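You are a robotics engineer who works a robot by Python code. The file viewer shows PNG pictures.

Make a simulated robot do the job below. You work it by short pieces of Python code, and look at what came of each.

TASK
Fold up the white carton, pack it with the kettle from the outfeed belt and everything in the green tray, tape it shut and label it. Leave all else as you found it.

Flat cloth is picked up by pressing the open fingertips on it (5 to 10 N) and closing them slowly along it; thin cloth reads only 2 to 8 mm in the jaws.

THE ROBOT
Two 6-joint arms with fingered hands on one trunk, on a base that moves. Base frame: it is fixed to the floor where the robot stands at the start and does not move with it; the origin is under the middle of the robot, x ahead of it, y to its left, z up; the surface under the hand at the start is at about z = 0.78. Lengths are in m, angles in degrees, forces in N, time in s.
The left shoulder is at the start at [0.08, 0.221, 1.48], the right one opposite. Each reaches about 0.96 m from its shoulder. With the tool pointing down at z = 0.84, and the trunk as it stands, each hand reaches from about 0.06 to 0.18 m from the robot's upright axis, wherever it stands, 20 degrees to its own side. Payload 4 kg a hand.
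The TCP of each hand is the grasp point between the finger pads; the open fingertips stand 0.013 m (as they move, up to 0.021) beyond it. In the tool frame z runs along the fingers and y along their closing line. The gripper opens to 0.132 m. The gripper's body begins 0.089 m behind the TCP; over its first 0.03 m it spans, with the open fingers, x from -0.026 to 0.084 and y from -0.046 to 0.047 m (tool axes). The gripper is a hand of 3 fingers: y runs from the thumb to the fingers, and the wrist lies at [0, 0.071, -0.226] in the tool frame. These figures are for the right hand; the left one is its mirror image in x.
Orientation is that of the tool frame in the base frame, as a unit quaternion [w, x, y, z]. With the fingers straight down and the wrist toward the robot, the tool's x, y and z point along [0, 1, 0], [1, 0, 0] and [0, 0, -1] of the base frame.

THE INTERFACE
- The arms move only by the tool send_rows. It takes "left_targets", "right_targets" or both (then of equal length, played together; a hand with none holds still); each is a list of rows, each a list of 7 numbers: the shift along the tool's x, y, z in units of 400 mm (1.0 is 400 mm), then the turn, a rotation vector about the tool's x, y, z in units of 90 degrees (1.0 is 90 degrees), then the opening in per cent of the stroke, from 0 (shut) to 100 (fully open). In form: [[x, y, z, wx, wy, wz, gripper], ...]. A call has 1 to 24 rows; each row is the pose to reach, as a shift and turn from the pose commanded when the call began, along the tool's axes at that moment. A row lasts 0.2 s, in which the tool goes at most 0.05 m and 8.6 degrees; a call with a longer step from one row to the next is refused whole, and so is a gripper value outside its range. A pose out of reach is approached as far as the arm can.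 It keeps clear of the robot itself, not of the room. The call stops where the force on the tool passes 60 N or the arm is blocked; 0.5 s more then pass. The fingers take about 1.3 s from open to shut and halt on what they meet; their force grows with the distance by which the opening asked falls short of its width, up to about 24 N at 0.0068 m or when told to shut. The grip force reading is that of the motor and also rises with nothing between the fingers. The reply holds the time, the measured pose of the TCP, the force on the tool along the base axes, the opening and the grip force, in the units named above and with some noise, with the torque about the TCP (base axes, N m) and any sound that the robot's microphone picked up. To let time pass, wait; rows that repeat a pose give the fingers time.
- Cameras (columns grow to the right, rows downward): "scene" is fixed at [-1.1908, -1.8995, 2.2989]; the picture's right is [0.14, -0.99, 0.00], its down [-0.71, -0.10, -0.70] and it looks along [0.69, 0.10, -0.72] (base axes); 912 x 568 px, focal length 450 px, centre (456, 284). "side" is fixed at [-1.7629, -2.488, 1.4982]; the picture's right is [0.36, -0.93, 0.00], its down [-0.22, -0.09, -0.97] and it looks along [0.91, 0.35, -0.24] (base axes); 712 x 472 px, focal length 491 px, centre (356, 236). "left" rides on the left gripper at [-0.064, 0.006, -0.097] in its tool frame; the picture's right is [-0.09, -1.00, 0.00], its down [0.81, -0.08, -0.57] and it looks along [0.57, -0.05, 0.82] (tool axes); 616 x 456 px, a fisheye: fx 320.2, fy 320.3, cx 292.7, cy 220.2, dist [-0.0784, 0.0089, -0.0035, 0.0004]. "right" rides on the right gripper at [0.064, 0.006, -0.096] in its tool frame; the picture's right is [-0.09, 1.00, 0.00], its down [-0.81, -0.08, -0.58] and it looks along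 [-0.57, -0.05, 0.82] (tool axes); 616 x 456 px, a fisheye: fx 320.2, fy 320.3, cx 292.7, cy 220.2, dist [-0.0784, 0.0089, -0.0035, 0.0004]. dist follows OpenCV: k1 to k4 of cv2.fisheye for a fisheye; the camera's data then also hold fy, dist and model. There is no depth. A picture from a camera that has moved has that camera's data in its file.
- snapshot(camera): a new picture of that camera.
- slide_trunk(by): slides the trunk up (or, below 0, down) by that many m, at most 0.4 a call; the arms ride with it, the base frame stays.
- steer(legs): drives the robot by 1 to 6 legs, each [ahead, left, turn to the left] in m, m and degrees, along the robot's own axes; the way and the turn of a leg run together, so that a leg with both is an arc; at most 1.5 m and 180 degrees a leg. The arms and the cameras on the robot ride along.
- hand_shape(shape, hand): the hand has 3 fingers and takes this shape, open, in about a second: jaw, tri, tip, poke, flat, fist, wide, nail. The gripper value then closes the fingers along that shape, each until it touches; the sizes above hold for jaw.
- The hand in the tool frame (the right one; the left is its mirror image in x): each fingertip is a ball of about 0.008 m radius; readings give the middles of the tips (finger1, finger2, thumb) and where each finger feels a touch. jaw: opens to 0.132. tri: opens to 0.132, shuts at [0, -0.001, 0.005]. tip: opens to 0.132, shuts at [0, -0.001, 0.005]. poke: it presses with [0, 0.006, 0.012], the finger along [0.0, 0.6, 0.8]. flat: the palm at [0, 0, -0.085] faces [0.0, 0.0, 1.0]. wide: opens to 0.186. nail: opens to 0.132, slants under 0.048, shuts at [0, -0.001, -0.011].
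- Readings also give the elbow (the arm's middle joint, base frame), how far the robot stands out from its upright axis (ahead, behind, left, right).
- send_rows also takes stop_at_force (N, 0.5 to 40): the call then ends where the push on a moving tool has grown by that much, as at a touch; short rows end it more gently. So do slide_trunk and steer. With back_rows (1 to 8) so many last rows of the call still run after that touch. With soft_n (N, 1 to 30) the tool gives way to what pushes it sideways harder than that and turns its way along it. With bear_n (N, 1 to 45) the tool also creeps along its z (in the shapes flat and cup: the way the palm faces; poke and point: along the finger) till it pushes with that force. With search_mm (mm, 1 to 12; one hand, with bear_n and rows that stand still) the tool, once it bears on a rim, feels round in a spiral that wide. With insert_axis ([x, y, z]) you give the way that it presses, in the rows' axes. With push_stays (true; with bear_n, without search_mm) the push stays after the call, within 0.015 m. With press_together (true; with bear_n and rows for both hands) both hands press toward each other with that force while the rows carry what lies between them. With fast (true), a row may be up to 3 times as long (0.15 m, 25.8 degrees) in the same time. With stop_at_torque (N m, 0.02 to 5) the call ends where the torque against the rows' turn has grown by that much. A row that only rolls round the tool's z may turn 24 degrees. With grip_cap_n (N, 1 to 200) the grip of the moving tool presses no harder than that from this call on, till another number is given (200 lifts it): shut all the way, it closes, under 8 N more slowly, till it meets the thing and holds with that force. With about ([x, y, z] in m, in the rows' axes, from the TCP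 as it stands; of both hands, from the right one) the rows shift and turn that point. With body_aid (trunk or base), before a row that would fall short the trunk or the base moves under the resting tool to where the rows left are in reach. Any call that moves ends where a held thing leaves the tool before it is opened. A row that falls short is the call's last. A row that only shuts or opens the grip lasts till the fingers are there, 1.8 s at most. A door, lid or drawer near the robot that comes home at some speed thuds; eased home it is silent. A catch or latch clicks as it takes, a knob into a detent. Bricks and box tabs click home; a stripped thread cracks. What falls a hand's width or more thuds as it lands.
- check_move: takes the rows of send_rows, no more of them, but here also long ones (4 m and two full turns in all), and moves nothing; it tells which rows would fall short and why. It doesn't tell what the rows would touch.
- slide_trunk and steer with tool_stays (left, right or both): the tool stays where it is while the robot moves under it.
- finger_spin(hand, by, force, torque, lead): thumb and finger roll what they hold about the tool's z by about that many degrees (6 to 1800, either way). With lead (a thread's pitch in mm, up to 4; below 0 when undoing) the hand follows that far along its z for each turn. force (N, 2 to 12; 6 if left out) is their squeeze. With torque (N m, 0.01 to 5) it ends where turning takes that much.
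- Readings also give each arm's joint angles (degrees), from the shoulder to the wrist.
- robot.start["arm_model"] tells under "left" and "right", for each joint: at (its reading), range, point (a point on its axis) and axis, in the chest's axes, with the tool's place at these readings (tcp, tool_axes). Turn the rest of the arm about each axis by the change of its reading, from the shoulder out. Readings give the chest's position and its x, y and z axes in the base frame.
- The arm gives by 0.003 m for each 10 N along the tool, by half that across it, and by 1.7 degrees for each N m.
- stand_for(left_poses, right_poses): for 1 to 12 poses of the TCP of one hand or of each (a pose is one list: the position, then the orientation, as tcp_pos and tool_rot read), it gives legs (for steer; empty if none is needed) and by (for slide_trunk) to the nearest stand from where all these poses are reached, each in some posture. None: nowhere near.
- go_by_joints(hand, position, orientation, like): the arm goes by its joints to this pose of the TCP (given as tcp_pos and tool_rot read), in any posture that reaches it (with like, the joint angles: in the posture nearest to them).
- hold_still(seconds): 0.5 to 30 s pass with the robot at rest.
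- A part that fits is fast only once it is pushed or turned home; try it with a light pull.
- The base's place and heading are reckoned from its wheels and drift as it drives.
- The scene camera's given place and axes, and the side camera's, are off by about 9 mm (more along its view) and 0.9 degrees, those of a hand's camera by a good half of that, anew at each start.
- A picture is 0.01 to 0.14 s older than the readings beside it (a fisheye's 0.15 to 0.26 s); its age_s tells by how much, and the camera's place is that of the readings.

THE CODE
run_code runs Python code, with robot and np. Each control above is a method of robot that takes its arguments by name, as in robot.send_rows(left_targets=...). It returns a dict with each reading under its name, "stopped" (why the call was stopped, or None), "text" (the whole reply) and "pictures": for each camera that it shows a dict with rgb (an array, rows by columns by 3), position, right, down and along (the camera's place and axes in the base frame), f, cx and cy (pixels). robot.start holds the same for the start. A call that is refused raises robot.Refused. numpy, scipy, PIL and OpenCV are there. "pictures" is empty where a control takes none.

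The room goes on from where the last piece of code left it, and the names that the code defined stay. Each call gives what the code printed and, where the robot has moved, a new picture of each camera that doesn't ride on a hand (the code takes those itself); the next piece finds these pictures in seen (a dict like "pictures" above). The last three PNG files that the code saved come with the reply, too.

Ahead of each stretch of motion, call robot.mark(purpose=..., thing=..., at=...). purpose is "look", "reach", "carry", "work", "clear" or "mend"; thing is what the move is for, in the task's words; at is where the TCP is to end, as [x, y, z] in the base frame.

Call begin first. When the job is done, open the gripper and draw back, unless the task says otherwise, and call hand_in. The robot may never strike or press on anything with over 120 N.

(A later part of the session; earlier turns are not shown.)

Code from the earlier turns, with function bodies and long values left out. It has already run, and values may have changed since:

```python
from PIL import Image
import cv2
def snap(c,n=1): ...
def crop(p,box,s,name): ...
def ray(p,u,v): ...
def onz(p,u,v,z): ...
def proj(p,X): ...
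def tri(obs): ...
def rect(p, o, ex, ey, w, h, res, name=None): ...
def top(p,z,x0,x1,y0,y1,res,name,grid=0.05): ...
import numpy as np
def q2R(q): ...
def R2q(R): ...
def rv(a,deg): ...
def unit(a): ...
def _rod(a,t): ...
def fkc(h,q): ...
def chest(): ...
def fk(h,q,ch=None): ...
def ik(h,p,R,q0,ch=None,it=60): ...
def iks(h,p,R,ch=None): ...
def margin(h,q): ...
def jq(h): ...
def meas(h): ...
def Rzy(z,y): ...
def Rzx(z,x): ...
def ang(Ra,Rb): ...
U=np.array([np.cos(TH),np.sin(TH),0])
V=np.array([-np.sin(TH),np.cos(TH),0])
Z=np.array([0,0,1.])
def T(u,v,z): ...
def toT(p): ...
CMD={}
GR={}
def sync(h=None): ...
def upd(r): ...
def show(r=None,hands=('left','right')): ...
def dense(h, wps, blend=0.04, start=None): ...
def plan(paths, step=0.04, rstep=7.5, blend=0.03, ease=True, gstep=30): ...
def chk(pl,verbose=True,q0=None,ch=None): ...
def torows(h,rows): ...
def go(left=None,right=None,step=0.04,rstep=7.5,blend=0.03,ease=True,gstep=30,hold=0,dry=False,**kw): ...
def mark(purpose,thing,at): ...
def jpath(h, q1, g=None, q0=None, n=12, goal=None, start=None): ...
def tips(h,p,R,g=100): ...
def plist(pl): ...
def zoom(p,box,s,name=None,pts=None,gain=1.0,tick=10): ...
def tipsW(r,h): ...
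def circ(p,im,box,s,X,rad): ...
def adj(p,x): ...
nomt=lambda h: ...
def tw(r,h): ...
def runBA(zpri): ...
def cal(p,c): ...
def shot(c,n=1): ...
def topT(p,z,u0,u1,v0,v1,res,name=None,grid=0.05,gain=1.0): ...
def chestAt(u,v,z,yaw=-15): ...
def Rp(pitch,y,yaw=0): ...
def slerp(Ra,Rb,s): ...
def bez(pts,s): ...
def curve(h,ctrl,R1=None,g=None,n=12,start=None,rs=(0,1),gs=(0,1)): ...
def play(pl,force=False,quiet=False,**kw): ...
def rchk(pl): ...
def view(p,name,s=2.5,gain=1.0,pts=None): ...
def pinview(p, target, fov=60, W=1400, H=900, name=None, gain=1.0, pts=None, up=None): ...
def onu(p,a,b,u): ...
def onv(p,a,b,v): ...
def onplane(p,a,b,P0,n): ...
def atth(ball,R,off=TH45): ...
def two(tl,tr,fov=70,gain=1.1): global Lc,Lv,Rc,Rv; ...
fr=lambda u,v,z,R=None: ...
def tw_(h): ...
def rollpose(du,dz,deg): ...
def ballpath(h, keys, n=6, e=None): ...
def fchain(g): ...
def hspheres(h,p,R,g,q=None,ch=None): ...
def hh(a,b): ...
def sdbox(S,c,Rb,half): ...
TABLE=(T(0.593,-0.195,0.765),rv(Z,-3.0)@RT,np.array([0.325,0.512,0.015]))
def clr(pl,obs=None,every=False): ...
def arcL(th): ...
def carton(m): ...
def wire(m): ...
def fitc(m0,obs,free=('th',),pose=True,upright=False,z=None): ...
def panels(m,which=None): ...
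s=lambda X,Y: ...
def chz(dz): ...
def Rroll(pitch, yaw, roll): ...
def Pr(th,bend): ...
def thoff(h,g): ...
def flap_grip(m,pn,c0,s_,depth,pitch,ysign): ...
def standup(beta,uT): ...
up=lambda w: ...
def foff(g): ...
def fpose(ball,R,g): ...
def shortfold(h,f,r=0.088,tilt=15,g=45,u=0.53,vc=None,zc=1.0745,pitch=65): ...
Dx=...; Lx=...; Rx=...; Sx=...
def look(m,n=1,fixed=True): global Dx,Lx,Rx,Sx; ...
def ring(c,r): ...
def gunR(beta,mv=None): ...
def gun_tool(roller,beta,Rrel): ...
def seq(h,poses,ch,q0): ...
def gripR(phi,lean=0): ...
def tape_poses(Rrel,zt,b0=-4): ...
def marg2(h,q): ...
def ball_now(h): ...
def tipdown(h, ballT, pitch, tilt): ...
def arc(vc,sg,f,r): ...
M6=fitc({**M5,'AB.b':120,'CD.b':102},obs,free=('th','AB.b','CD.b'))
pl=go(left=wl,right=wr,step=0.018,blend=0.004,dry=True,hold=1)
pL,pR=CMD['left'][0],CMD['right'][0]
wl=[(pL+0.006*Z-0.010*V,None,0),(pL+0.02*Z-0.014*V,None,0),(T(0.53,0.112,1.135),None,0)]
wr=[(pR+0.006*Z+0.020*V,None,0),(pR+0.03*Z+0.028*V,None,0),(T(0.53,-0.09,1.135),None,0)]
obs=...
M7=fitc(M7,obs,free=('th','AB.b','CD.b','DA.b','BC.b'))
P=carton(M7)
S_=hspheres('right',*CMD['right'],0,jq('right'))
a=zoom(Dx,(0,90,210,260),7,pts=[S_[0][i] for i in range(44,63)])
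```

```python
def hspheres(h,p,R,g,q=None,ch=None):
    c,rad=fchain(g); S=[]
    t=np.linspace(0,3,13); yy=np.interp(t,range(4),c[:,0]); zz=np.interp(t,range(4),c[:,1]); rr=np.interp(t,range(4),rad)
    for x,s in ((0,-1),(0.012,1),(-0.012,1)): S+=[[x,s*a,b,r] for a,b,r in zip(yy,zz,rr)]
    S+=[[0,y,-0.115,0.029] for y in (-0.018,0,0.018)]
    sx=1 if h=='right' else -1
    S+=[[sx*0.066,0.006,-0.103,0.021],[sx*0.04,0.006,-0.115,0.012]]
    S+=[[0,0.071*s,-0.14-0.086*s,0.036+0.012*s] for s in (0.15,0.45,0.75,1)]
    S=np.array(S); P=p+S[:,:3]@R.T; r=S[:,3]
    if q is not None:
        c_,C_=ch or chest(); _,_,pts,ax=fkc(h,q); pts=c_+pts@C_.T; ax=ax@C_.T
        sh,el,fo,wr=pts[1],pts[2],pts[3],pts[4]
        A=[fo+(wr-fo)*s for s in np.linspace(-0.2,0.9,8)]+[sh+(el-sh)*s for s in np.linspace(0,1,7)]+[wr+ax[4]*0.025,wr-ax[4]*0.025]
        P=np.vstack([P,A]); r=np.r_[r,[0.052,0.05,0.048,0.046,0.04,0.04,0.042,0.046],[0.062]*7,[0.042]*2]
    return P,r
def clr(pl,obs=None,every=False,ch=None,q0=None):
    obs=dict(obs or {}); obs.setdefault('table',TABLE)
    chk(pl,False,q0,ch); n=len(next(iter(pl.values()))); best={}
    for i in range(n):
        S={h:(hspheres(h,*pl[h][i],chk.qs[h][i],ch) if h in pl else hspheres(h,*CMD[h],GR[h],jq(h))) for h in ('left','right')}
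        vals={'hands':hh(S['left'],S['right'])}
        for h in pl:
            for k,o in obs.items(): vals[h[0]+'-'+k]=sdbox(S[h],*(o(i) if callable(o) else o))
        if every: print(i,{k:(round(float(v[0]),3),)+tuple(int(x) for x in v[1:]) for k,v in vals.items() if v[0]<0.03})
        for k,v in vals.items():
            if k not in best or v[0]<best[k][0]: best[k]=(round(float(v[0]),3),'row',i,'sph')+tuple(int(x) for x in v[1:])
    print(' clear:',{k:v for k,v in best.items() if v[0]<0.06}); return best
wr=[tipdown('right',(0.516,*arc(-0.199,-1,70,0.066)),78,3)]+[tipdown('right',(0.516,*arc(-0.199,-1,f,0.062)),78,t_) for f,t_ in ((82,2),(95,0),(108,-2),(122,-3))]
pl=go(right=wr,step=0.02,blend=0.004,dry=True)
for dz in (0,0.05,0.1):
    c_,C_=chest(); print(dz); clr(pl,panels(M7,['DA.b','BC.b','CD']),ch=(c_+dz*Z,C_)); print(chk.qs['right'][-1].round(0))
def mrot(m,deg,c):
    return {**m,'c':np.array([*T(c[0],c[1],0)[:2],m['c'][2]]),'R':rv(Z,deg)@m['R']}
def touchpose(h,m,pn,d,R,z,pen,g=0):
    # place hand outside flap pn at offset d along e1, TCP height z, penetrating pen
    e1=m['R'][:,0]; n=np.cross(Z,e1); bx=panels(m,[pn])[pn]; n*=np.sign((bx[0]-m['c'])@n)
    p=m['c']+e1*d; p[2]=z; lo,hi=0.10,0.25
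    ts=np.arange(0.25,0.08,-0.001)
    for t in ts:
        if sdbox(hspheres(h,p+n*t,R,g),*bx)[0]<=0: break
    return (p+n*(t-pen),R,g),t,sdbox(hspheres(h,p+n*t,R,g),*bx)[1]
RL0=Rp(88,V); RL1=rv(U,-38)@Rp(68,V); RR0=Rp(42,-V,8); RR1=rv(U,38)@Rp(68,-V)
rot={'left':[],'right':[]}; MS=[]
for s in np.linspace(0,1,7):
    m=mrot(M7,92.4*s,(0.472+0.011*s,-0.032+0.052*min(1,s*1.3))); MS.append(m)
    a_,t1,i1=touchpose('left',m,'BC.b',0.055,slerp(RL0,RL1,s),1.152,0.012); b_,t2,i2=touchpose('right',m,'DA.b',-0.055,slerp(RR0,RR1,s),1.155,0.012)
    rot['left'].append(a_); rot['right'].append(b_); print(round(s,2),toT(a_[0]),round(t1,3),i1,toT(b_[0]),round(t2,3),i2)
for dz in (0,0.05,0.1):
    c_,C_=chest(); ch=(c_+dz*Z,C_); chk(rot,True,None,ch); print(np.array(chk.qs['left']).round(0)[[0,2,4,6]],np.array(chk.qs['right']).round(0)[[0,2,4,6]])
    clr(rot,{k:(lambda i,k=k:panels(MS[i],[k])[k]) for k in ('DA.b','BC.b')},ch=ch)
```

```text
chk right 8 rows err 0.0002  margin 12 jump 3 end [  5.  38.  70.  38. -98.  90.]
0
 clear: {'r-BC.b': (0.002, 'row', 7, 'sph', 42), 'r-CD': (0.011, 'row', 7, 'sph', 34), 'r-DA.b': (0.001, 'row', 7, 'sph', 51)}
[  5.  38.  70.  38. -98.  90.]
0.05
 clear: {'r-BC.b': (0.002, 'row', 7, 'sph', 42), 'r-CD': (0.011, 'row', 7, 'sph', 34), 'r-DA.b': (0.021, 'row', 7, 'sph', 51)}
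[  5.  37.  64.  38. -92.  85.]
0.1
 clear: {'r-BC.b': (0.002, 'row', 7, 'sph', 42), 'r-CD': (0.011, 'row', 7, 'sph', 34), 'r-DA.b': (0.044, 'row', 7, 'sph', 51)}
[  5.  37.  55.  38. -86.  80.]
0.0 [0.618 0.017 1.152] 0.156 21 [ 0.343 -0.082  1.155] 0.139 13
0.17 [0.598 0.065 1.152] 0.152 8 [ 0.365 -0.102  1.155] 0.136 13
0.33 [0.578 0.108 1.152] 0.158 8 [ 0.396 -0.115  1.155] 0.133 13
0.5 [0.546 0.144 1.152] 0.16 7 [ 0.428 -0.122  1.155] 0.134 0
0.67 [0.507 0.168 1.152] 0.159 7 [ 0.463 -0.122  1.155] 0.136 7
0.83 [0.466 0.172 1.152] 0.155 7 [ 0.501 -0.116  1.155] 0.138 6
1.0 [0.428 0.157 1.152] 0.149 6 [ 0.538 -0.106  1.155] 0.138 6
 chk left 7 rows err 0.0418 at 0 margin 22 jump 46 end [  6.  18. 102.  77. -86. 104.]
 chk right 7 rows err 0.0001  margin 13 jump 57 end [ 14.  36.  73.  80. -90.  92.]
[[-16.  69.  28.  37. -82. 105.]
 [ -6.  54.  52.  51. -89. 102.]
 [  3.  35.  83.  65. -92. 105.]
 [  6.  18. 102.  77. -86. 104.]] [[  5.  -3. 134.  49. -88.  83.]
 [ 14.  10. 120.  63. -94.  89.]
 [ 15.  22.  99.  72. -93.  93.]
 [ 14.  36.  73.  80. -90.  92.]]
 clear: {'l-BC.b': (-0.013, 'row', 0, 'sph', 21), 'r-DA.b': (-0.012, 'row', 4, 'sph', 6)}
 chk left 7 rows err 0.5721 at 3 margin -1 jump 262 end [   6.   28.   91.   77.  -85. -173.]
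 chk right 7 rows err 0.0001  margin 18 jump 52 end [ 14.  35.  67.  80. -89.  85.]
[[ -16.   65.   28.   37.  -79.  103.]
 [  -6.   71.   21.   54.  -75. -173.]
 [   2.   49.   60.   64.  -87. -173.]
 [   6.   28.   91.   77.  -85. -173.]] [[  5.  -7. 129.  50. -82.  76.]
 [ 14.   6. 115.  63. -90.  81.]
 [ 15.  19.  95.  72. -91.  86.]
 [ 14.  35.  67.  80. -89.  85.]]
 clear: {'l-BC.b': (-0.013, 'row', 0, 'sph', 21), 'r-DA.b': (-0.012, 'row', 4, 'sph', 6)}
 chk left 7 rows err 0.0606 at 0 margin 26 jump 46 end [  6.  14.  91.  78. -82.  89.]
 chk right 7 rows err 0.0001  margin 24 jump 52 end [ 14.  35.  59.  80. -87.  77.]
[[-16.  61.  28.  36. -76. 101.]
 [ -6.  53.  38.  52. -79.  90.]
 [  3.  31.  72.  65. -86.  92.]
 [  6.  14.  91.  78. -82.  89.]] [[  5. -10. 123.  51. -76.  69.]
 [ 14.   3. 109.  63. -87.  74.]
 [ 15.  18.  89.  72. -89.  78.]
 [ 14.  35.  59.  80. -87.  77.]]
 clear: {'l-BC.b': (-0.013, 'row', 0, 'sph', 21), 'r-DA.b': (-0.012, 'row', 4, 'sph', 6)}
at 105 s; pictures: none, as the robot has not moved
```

```python
RL0=Rp(84,V); RR0=Rp(50,-V,10)
rot={'left':[],'right':[]}; MS=[]
for s in np.linspace(0,1,7):
    m=mrot(M7,92.4*s,(0.472+0.011*s,-0.032+0.052*min(1,s*1.3))); MS.append(m)
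    a_,t1,i1=touchpose('left',m,'BC.b',0.055,slerp(RL0,RL1,s),1.152,0.012); b_,t2,i2=touchpose('right',m,'DA.b',-0.055,slerp(RR0,RR1,s),1.155,0.012)
    rot['left'].append(a_); rot['right'].append(b_)
q0={'left':np.array([-10,44,74,38,-96,107.]),'right':np.array([5,0,125,49,-88,83.])}
for ub,vb,zc in ((-0.13,0.0,1.55),(-0.11,0.0,1.57),(-0.11,0.03,1.57),(-0.09,0.0,1.57),(-0.09,-0.03,1.57)):
    ch=chestAt(ub,vb,zc); print('==',ub,vb,zc); chk(rot,True,q0,ch); print(np.array(chk.qs['left']).round(0)[[0,3,6]],np.array(chk.qs['right']).round(0)[[0,3,6]])
    clr(pl,panels(M7,['DA.b','BC.b','CD']),ch=ch); print(chk.qs['right'][-1].round(0))
```

```text
== -0.13 0.0 1.55
 chk left 7 rows err 0.0002  margin 19 jump 25 end [ 17.   6. 105.  81. -94.  94.]
 chk right 7 rows err 0.0001  margin 12 jump 15 end [  8.  21.  85.  78. -84.  91.]
[[-12.  52.  49.  38. -86. 102.]
 [  6.  29.  84.  60. -95.  98.]
 [ 17.   6. 105.  81. -94.  94.]] [[-10. -14. 135.  41. -78.  90.]
 [  7.   2. 116.  64. -88.  90.]
 [  8.  21.  85.  78. -84.  91.]]
 clear: {'r-BC.b': (0.002, 'row', 7, 'sph', 42), 'r-CD': (0.011, 'row', 7, 'sph', 34), 'r-DA.b': (0.013, 'row', 7, 'sph', 51)}
[ -2.  25.  81.  37. -92.  93.]
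== -0.11 0.0 1.57
 chk left 7 rows err 0.0001  margin 19 jump 19 end [ 18.   3. 106.  81. -94.  91.]
 chk right 7 rows err 0.0001  margin 12 jump 19 end [  8.  17.  87.  79. -84.  89.]
[[-12.  47.  55.  38. -87. 103.]
 [  7.  25.  86.  60. -95.  97.]
 [ 18.   3. 106.  81. -94.  91.]] [[-11. -19. 135.  41. -74.  87.]
 [  7.  -2. 117.  64. -87.  87.]
 [  8.  17.  87.  79. -84.  89.]]
 clear: {'r-BC.b': (0.002, 'row', 7, 'sph', 42), 'r-CD': (0.011, 'row', 7, 'sph', 34), 'r-DA.b': (0.016, 'row', 7, 'sph', 51)}
[ -2.  21.  83.  37. -91.  93.]
== -0.11 0.03 1.57
 chk left 7 rows err 0.0002  margin 22 jump 22 end [ 14.   2. 107.  80. -90.  92.]
 chk right 7 rows err 0.0001  margin 12 jump 19 end [ 12.  18.  86.  79. -87.  88.]
[[-15.  48.  52.  37. -85. 104.]
 [  3.  24.  87.  59. -92.  99.]
 [ 14.   2. 107.  80. -90.  92.]] [[ -3. -19. 135.  45. -79.  83.]
 [ 12.  -1. 116.  66. -91.  85.]
 [ 12.  18.  86.  79. -87.  88.]]
 clear: {'r-BC.b': (0.002, 'row', 7, 'sph', 42), 'r-CD': (0.011, 'row', 7, 'sph', 34), 'r-DA.b': (0.014, 'row', 7, 'sph', 51)}
[  1.  21.  83.  37. -93.  90.]
== -0.09 0.0 1.57
 chk left 7 rows err 0.0001  margin 18 jump 13 end [ 19.   0. 109.  82. -95.  91.]
 chk right 7 rows err 0.0001  margin 10 jump 22 end [  8.  14.  92.  78. -85.  90.]
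[[-12.  43.  62.  38. -90. 105.]
 [  7.  22.  91.  60. -96.  98.]
 [ 19.   0. 109.  82. -95.  91.]] [[-12. -22. 137.  41. -73.  88.]
 [  8.  -5. 120.  64. -87.  87.]
 [  8.  14.  92.  78. -85.  90.]]
 clear: {'r-BC.b': (0.002, 'row', 7, 'sph', 42), 'r-CD': (0.011, 'row', 7, 'sph', 34), 'r-DA.b': (0.013, 'row', 7, 'sph', 51)}
[ -3.  18.  87.  37. -92.  94.]
== -0.09 -0.03 1.57
 chk left 7 rows err 0.0001  margin 15 jump 11 end [ 23.   2. 107.  83. -99.  91.]
 chk right 7 rows err 0.0001  margin 11 jump 24 end [  5.  14.  92.  77. -81.  91.]
[[-10.  42.  64.  38. -92. 104.]
 [ 10.  23.  90.  61. -99.  97.]
 [ 23.   2. 107.  83. -99.  91.]] [[-19. -21. 136.  35. -69.  93.]
 [  3.  -5. 121.  62. -83.  89.]
 [  5.  14.  92.  77. -81.  91.]]
 clear: {'r-BC.b': (0.002, 'row', 7, 'sph', 42), 'r-CD': (0.011, 'row', 7, 'sph', 34), 'r-DA.b': (0.017, 'row', 7, 'sph', 51)}
[ -6.  18.  87.  36. -90.  96.]
at 105 s; pictures: none, as the robot has not moved
```

```python
mark('reach','white carton',T(0.615,0.042,1.225))
r=upd(robot.slide_trunk(by=0.09,tool_stays='right')); sync(); show(r)
r=upd(robot.steer(legs=[[0.085,-0.07,0]],tool_stays='right')); sync(); show(r)
print(toT(chest()[0]),toT(chest()[1][:,0]))
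look(M7)
```

```text
t 107.9 stopped: None
  left T [0.529 0.11  1.224] F(T) [-0.2 -0.4 -1.1] tq [ 0.01 -0.05 -0.01] w 0.0 gf 23.6 q [-10.  43.  74.  38. -96. 107.] err [0. 0. 0.] 0.0
  right T [ 0.531 -0.091  1.137] F(T) [-0.9  0.1 -0.7] tq [-0.03 -0.01  0.02] w 0.0 gf 24.0 q [  1.  37.  70.  41. -94.  92.] err [0. 0. 0.] 0.0
t 112.0 stopped: None
  left T [0.614 0.043 1.226] F(T) [-0.8  0.1 -0.5] tq [ 0.01 -0.01  0.01] w 0.0 gf 23.6 q [-10.  44.  74.  38. -96. 107.] err [0. 0. 0.] 0.0
  right T [ 0.53  -0.09   1.137] F(T) [ 0.7 -0.  -0.2] tq [ 0.02  0.01 -0.02] w 0.0 gf 23.9 q [ -6.  24.  91.  39. -97. 103.] err [0. 0. 0.] 0.0
[-0.11   0.     1.568] [ 1.     0.005 -0.003]
at 115 s; pictures: scene, side, hands.png, a.png
```

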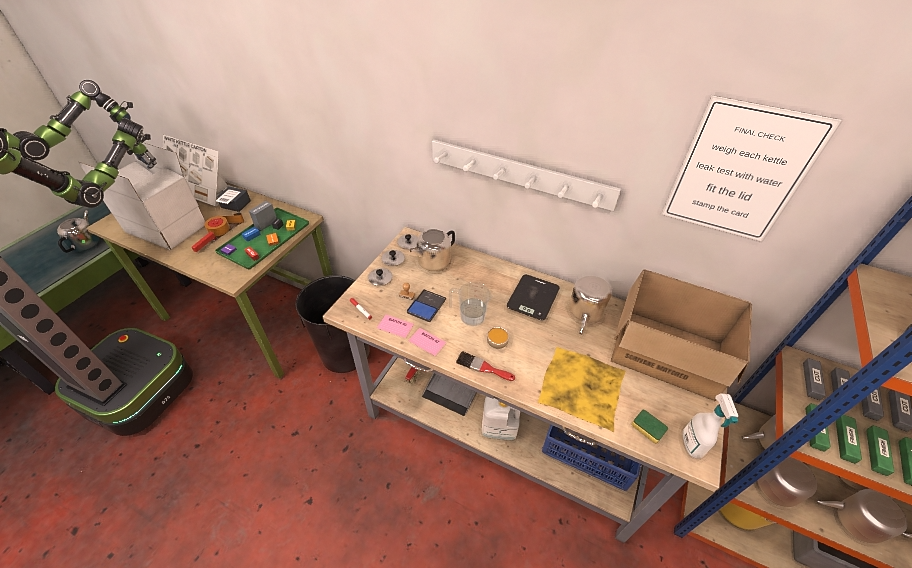

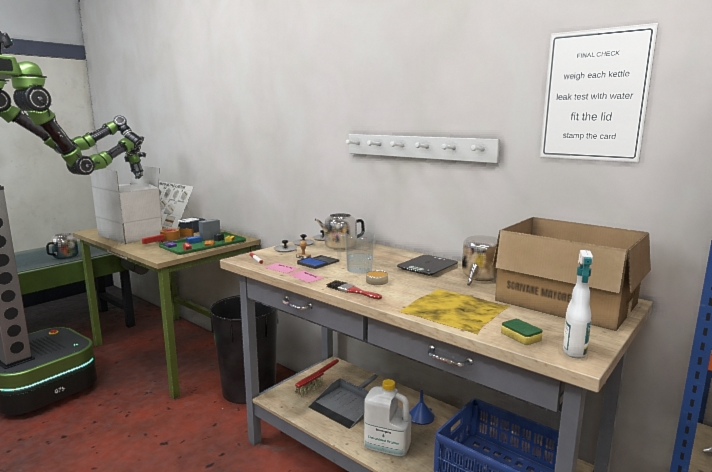

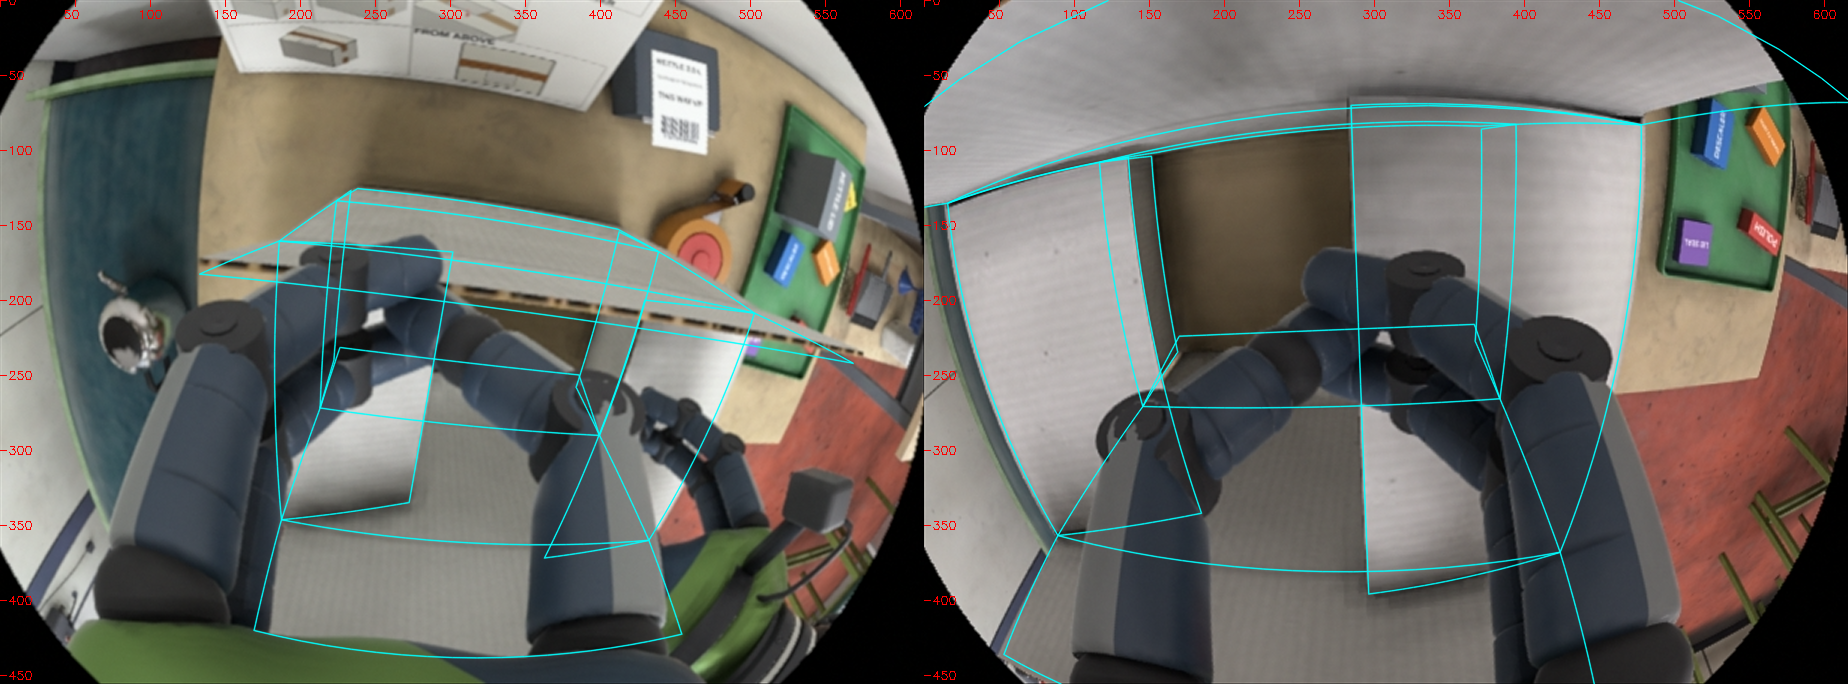

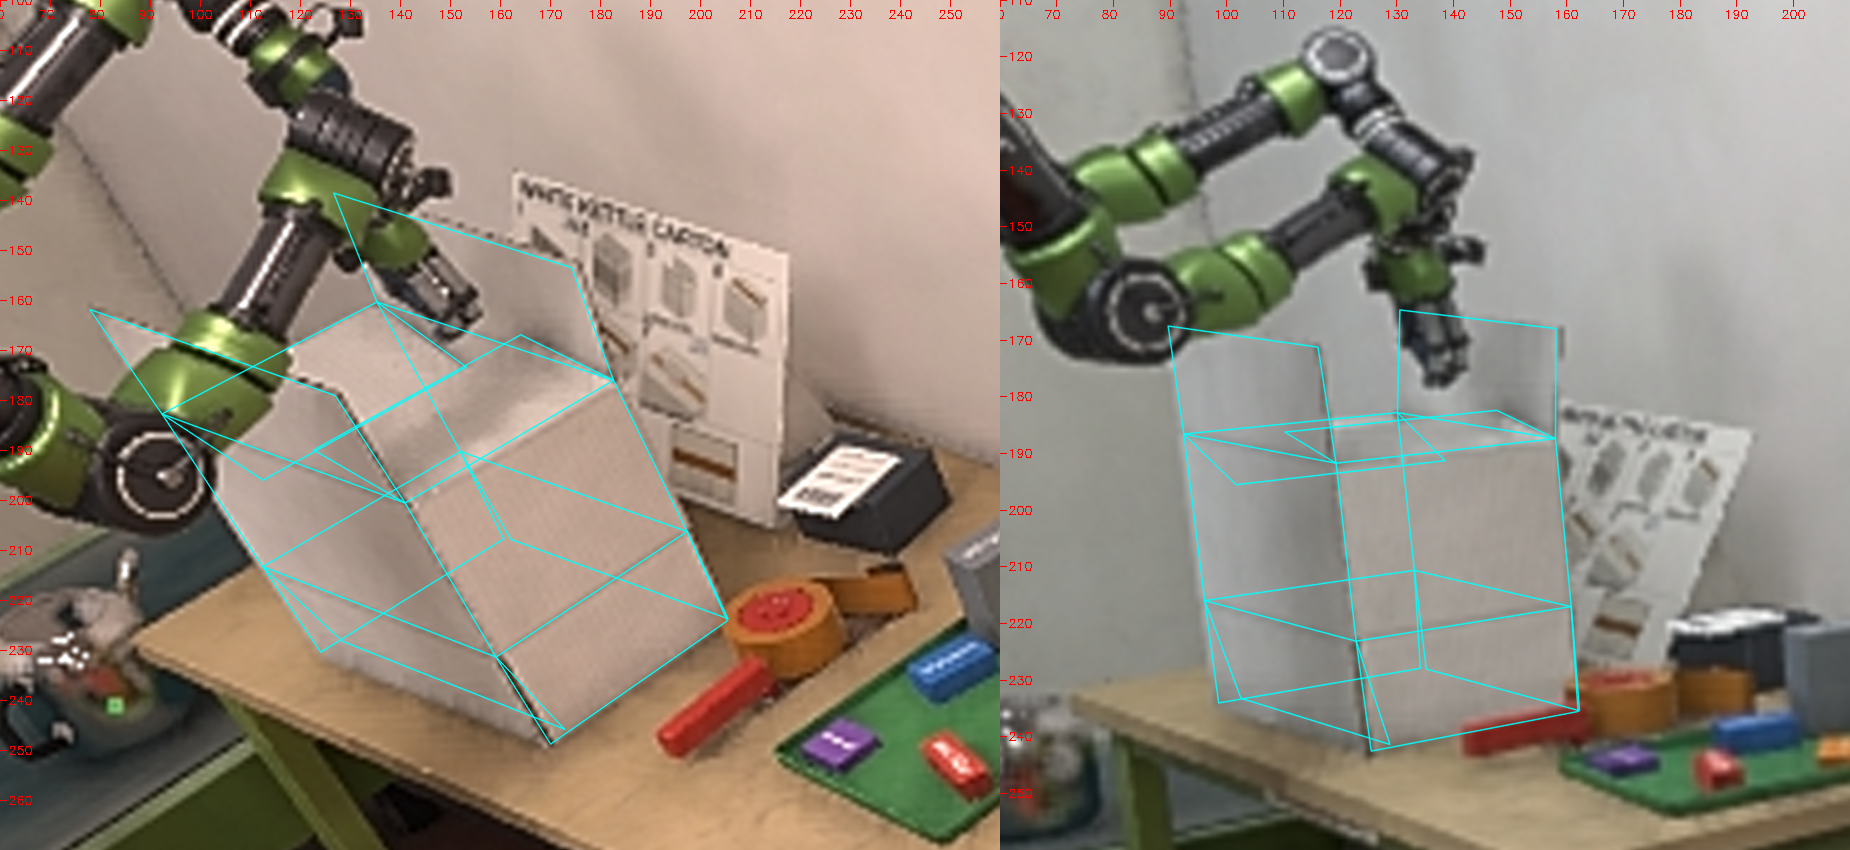

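```python
Lg=Lx
wr=[tipdown('right',(0.516,*arc(-0.199,-1,68,0.066)),77,3)]+[tipdown('right',(0.516,*arc(-0.199,-1,f,0.062)),77,t_) for f,t_ in ((82,2),(95,0),(108,-2),(123,-3))]
pl=go(right=wr,step=0.02,blend=0.004,dry=True,hold=1); clr(pl,panels(M7,['DA.b','BC.b','CD']))
mark('work','short bottom flap of the white carton',pl['right'][-1][0])
r=play(pl); Rp1=shot('right'); print(tw_('right'))
if not r['bad']:
    wr=[tipdown('right',(0.516,*arc(-0.199,-1,100,0.062)),77,0),(T(0.515,-0.125,1.15),Rp(74,-V),0)]
    mark('clear','short bottom flap of the white carton',wr[-1][0])
    r=go(right=wr,step=0.03,blend=0.006)
look({**M7,'CD.b':92},fixed=False)
view(Rp1,'r.png',1.6,pts=wire({**M7,'CD.b':123}))
```

```text
chk right 9 rows err 0.0001  margin 19 jump 3 end [ -2.  21.  83.  37. -90.  92.]
 clear: {'r-BC.b': (0.004, 'row', 8, 'sph', 42), 'r-CD': (0.01, 'row', 7, 'sph', 34), 'r-DA.b': (0.017, 'row', 8, 'sph', 51)}
 chk right 9 rows err 0.0001  margin 19 jump 3 end [ -2.  21.  83.  37. -90.  92.]
t 118.5 stopped: None
  right T [ 0.526 -0.14   1.055] F(T) [-0.9  0.1  3.7] tq [0.03 0.03 0.04] w 0.0 gf 24.1 q [ -2.  20.  84.  37. -91.  92.] err [-1.1  0.   0.2] 0.5
   | right joints allow a turn about the tool's z of: [70.0, -40.0]
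[]
 chk right 5 rows err 0.0001  margin 17 jump 5 end [ -3.  21.  98.  40. -98. 101.]
t 120.9 stopped: None
  right T [ 0.515 -0.126  1.15 ] F(T) [0.5 0.8 0.3] tq [0.   0.03 0.03] w 0.0 gf 24.1 q [ -2.  21.  99.  40. -99. 101.] err [-0.1 -0.7 -0.2] 0.4
   | right joints allow a turn about the tool's z of: [70.0, -20.0]
at 124 s; pictures: scene, side, hands.png, r.png
```

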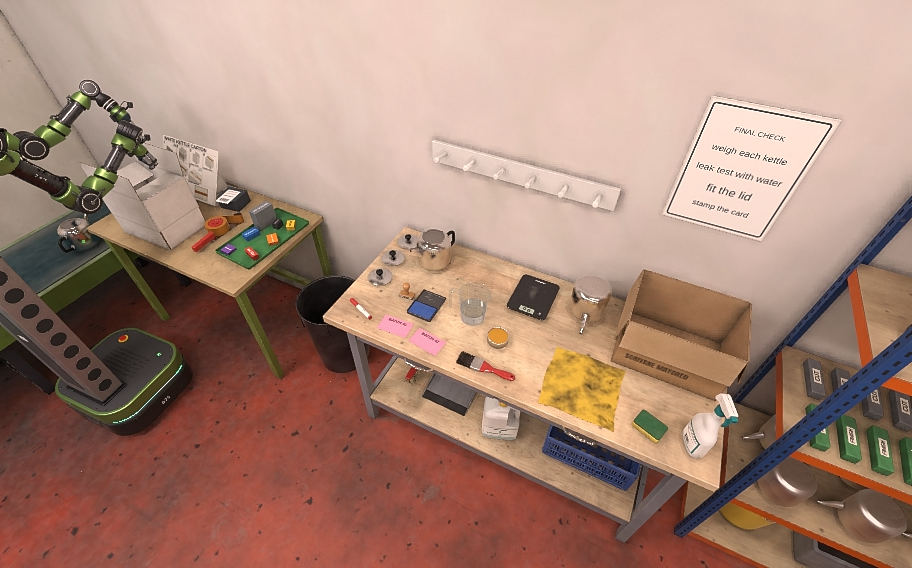

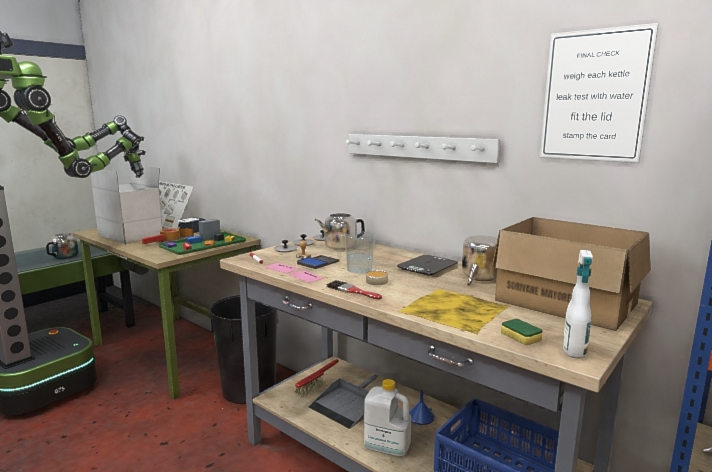

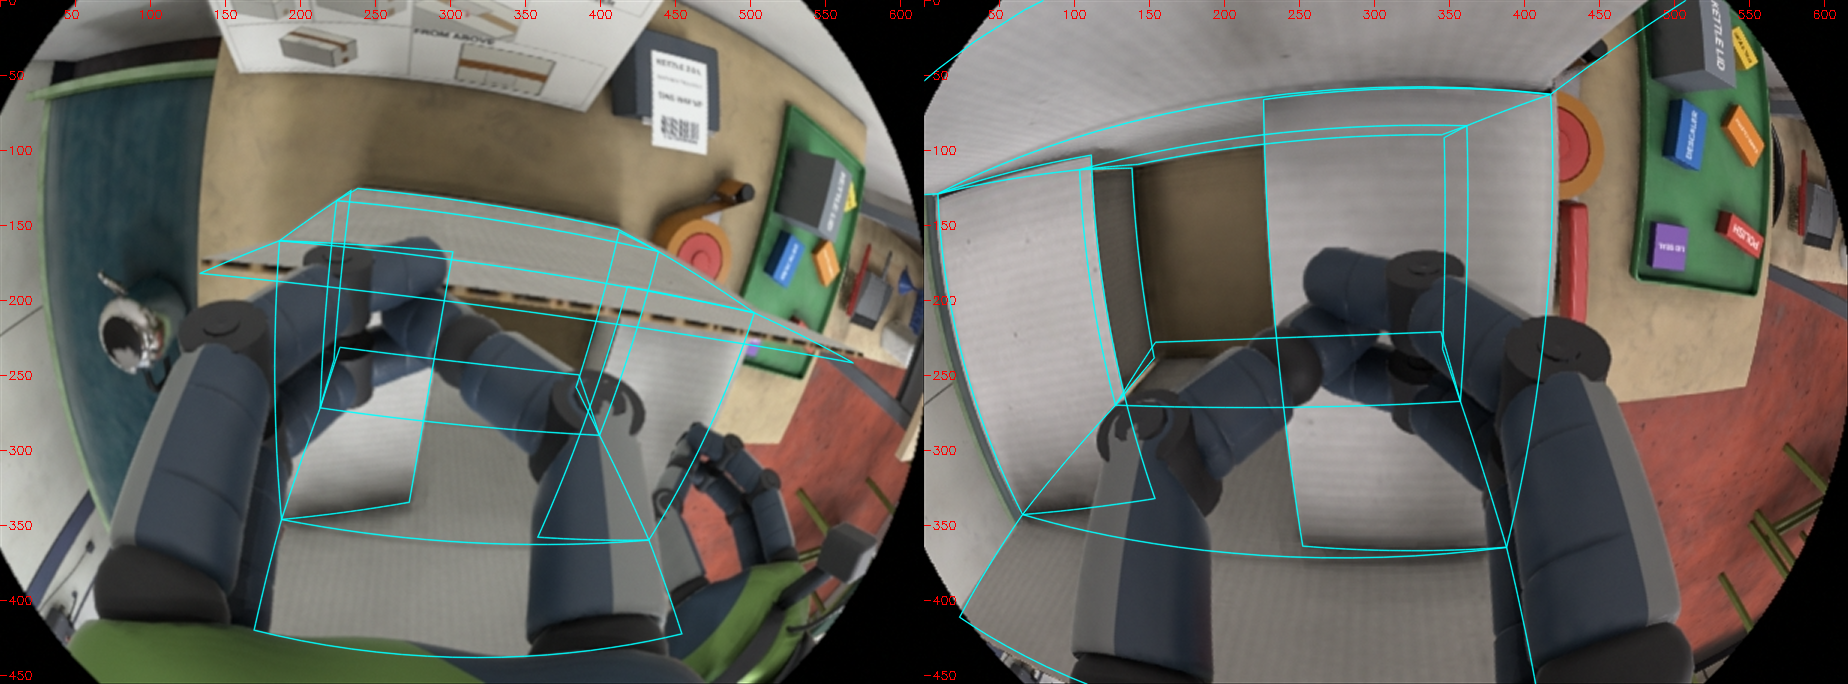

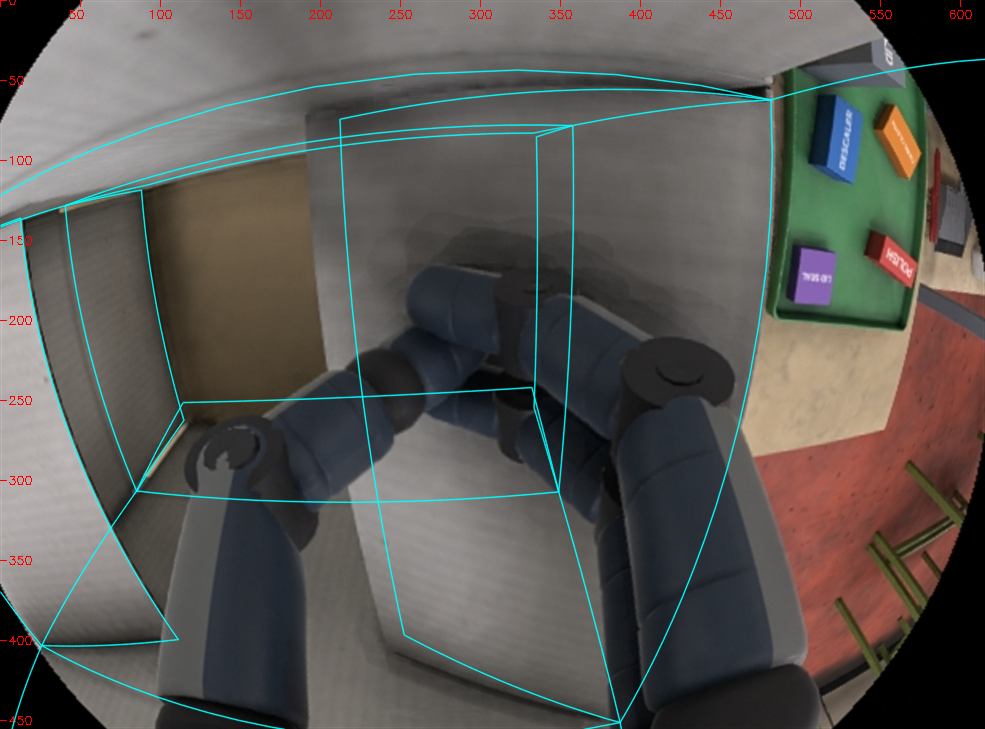

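```python
M8={**M7,'CD.b':92,'BC.b':-8.5}
rot={'left':[],'right':[]}; MS=[]; NS=14
for s in np.linspace(0,1,NS+1):
    m=mrot(M8,92.4*s,(0.472+0.011*s,-0.032+0.052*min(1,s*1.3))); MS.append(m)
    pen=0.014 if s>0 else -0.002
    a_,t1,i1=touchpose('left',m,'BC.b',0.058,slerp(RL0,RL1,s),1.152,pen); b_,t2,i2=touchpose('right',m,'DA.b',-0.058,slerp(RR0,RR1,s),1.153,pen)
    rot['left'].append(a_); rot['right'].append(b_)
l0,r0=rot['left'][0],rot['right'][0]
wl=[(T(0.625,0.04,1.225),None,0),(T(0.64,0.033,1.222),None,0),(l0[0]+0.014*U+0.05*Z,None,0),(l0[0]+0.010*U+0.015*Z,l0[1],0),l0]
wr=[(T(0.48,-0.118,1.205),Rp(68,-V),0),(T(0.40,-0.10,1.228),Rp(60,-V,4),0),(T(0.325,-0.088,1.215),Rp(54,-V,8),0),(r0[0]-0.014*U+0.015*Z,r0[1],0),r0]
pl=go(left=wl,right=wr,step=0.035,blend=0.012,dry=True)
b_=clr(pl,panels(M8,['DA.b','BC.b']),every=True); rchk(pl)
```

```text
chk left 10 rows err 0.0002  margin 20 jump 7 end [-12.  52.  46.  38. -84. 100.]
 chk right 10 rows err 0.0001  margin 4 jump 9 end [-10. -21. 137.  41. -74.  87.]
0 {'l-BC.b': (0.023, 13)}
1 {'l-BC.b': (0.023, 13)}
2 {'l-BC.b': (0.023, 13)}
3 {'l-BC.b': (0.024, 13)}
4 {'l-BC.b': (0.026, 13)}
5 {'l-BC.b': (0.024, 13), 'r-DA.b': (0.015, 26)}
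6 {'l-BC.b': (0.025, 13), 'r-DA.b': (0.019, 26)}
7 {'l-BC.b': (0.02, 17), 'r-DA.b': (0.01, 13)}
8 {'l-BC.b': (0.008, 21), 'r-DA.b': (0.009, 13)}
9 {'l-BC.b': (0.001, 21), 'r-DA.b': (0.002, 13)}
 clear: {'l-BC.b': (0.001, 'row', 9, 'sph', 21), 'r-DA.b': (0.002, 'row', 9, 'sph', 13)}
 RCHK: every row is in reach
left fingertips at the last pose, as now bent (base frame): [[0.634, -0.149, 1.148], [0.61, -0.144, 1.147], [0.622, -0.147, 1.15]]
right fingertips at the last pose, as now bent (base frame): [[0.305, -0.167, 1.159], [0.287, -0.16, 1.145], [0.297, -0.165, 1.151]]
at 127 s; pictures: scene, side
```

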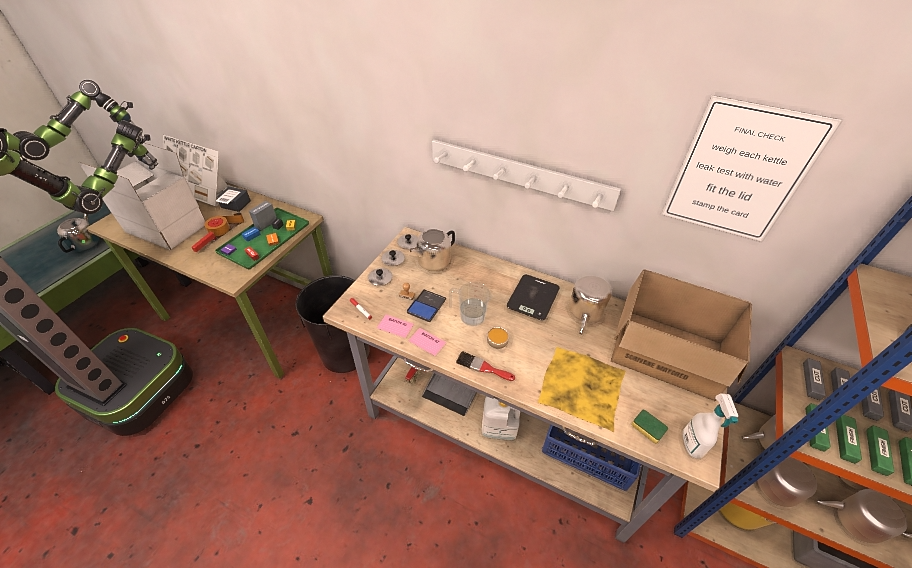

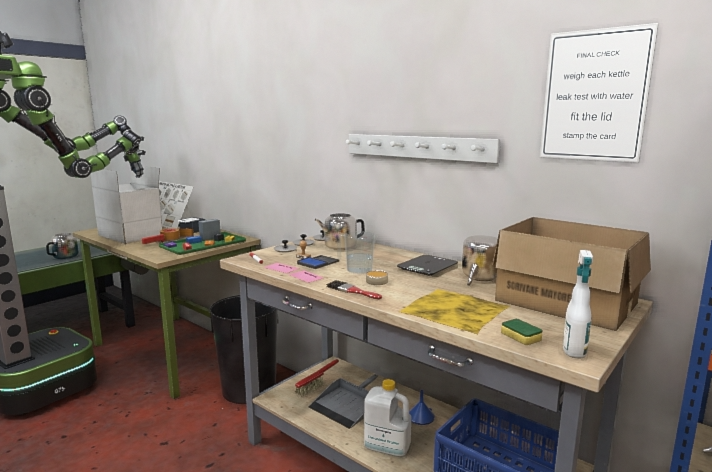

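```python
mark('reach','long bottom flaps of the white carton',r0[0])
r=play(pl)
if not r['bad']:
    mark('work','white carton',rot['right'][7][0])
    pl=go(left=rot['left'][1:8],right=rot['right'][1:8],step=0.016,blend=0.004,dry=True,hold=1)
    r=play(pl)
look(MS[7]); print(tw_('left'),tw_('right'))
```

```text
chk left 10 rows err 0.0002  margin 20 jump 7 end [-12.  52.  46.  38. -84. 100.]
 chk right 10 rows err 0.0001  margin 4 jump 9 end [-10. -21. 137.  41. -74.  87.]
t 129.9 stopped: None
  left T [0.636 0.019 1.152] F(T) [ 0.3 -0.8  0.1] tq [ 0.01  0.03 -0.02] w 0.0 gf 23.5 q [-12.  51.  48.  38. -85. 100.] err [-2.1 -0.2 -0.2] 0.1
  right T [ 0.328 -0.087  1.154] F(T) [-0.8 -0.   0.2] tq [ 0.    0.   -0.02] w 0.0 gf 24.2 q [-10. -21. 137.  41. -74.  86.] err [-0.3 -2.5  1. ] 0.3
   | left joints allow a turn about the tool's z of: [20.0, -60.0]
   | right joints allow a turn about the tool's z of: [50.0, -60.0]
 chk left 13 rows err 0.0001  margin 20 jump 7 end [  7.  26.  86.  60. -95.  97.]
 chk right 13 rows err 0.0001  margin 11 jump 3 end [  8.  -1. 116.  64. -87.  87.]
 chk left 13 rows err 0.0001  margin 20 jump 7 end [  7.  26.  86.  60. -95.  97.]
 chk right 13 rows err 0.0001  margin 11 jump 3 end [  8.  -1. 116.  64. -87.  87.]
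t 133.2 stopped: None
  left T [0.546 0.148 1.15 ] F(T) [0.4 1.1 0.2] tq [-0.04  0.03  0.01] w 0.0 gf 23.8 q [  7.  25.  86.  60. -95.  97.] err [ 1.   0.9 -1.8] 0.2
  right T [ 0.432 -0.123  1.153] F(T) [-0.  -0.6  0.7] tq [-0.02  0.    0.01] w 0.0 gf 4.9 q [  8.  -1. 117.  64. -87.  87.] err [ 0.7  0.1 -0.1] 0.2
   | left_touch: [-, -, [0.0068, -0.0393, -0.0337]]
   | left joints allow a turn about the tool's z of: [30.0, -70.0]
   | right joints allow a turn about the tool's z of: [70.0, -40.0]
[None, None, array([0.533, 0.121, 1.192])] []
at 136 s; pictures: scene, side, hands.png, a.png
```

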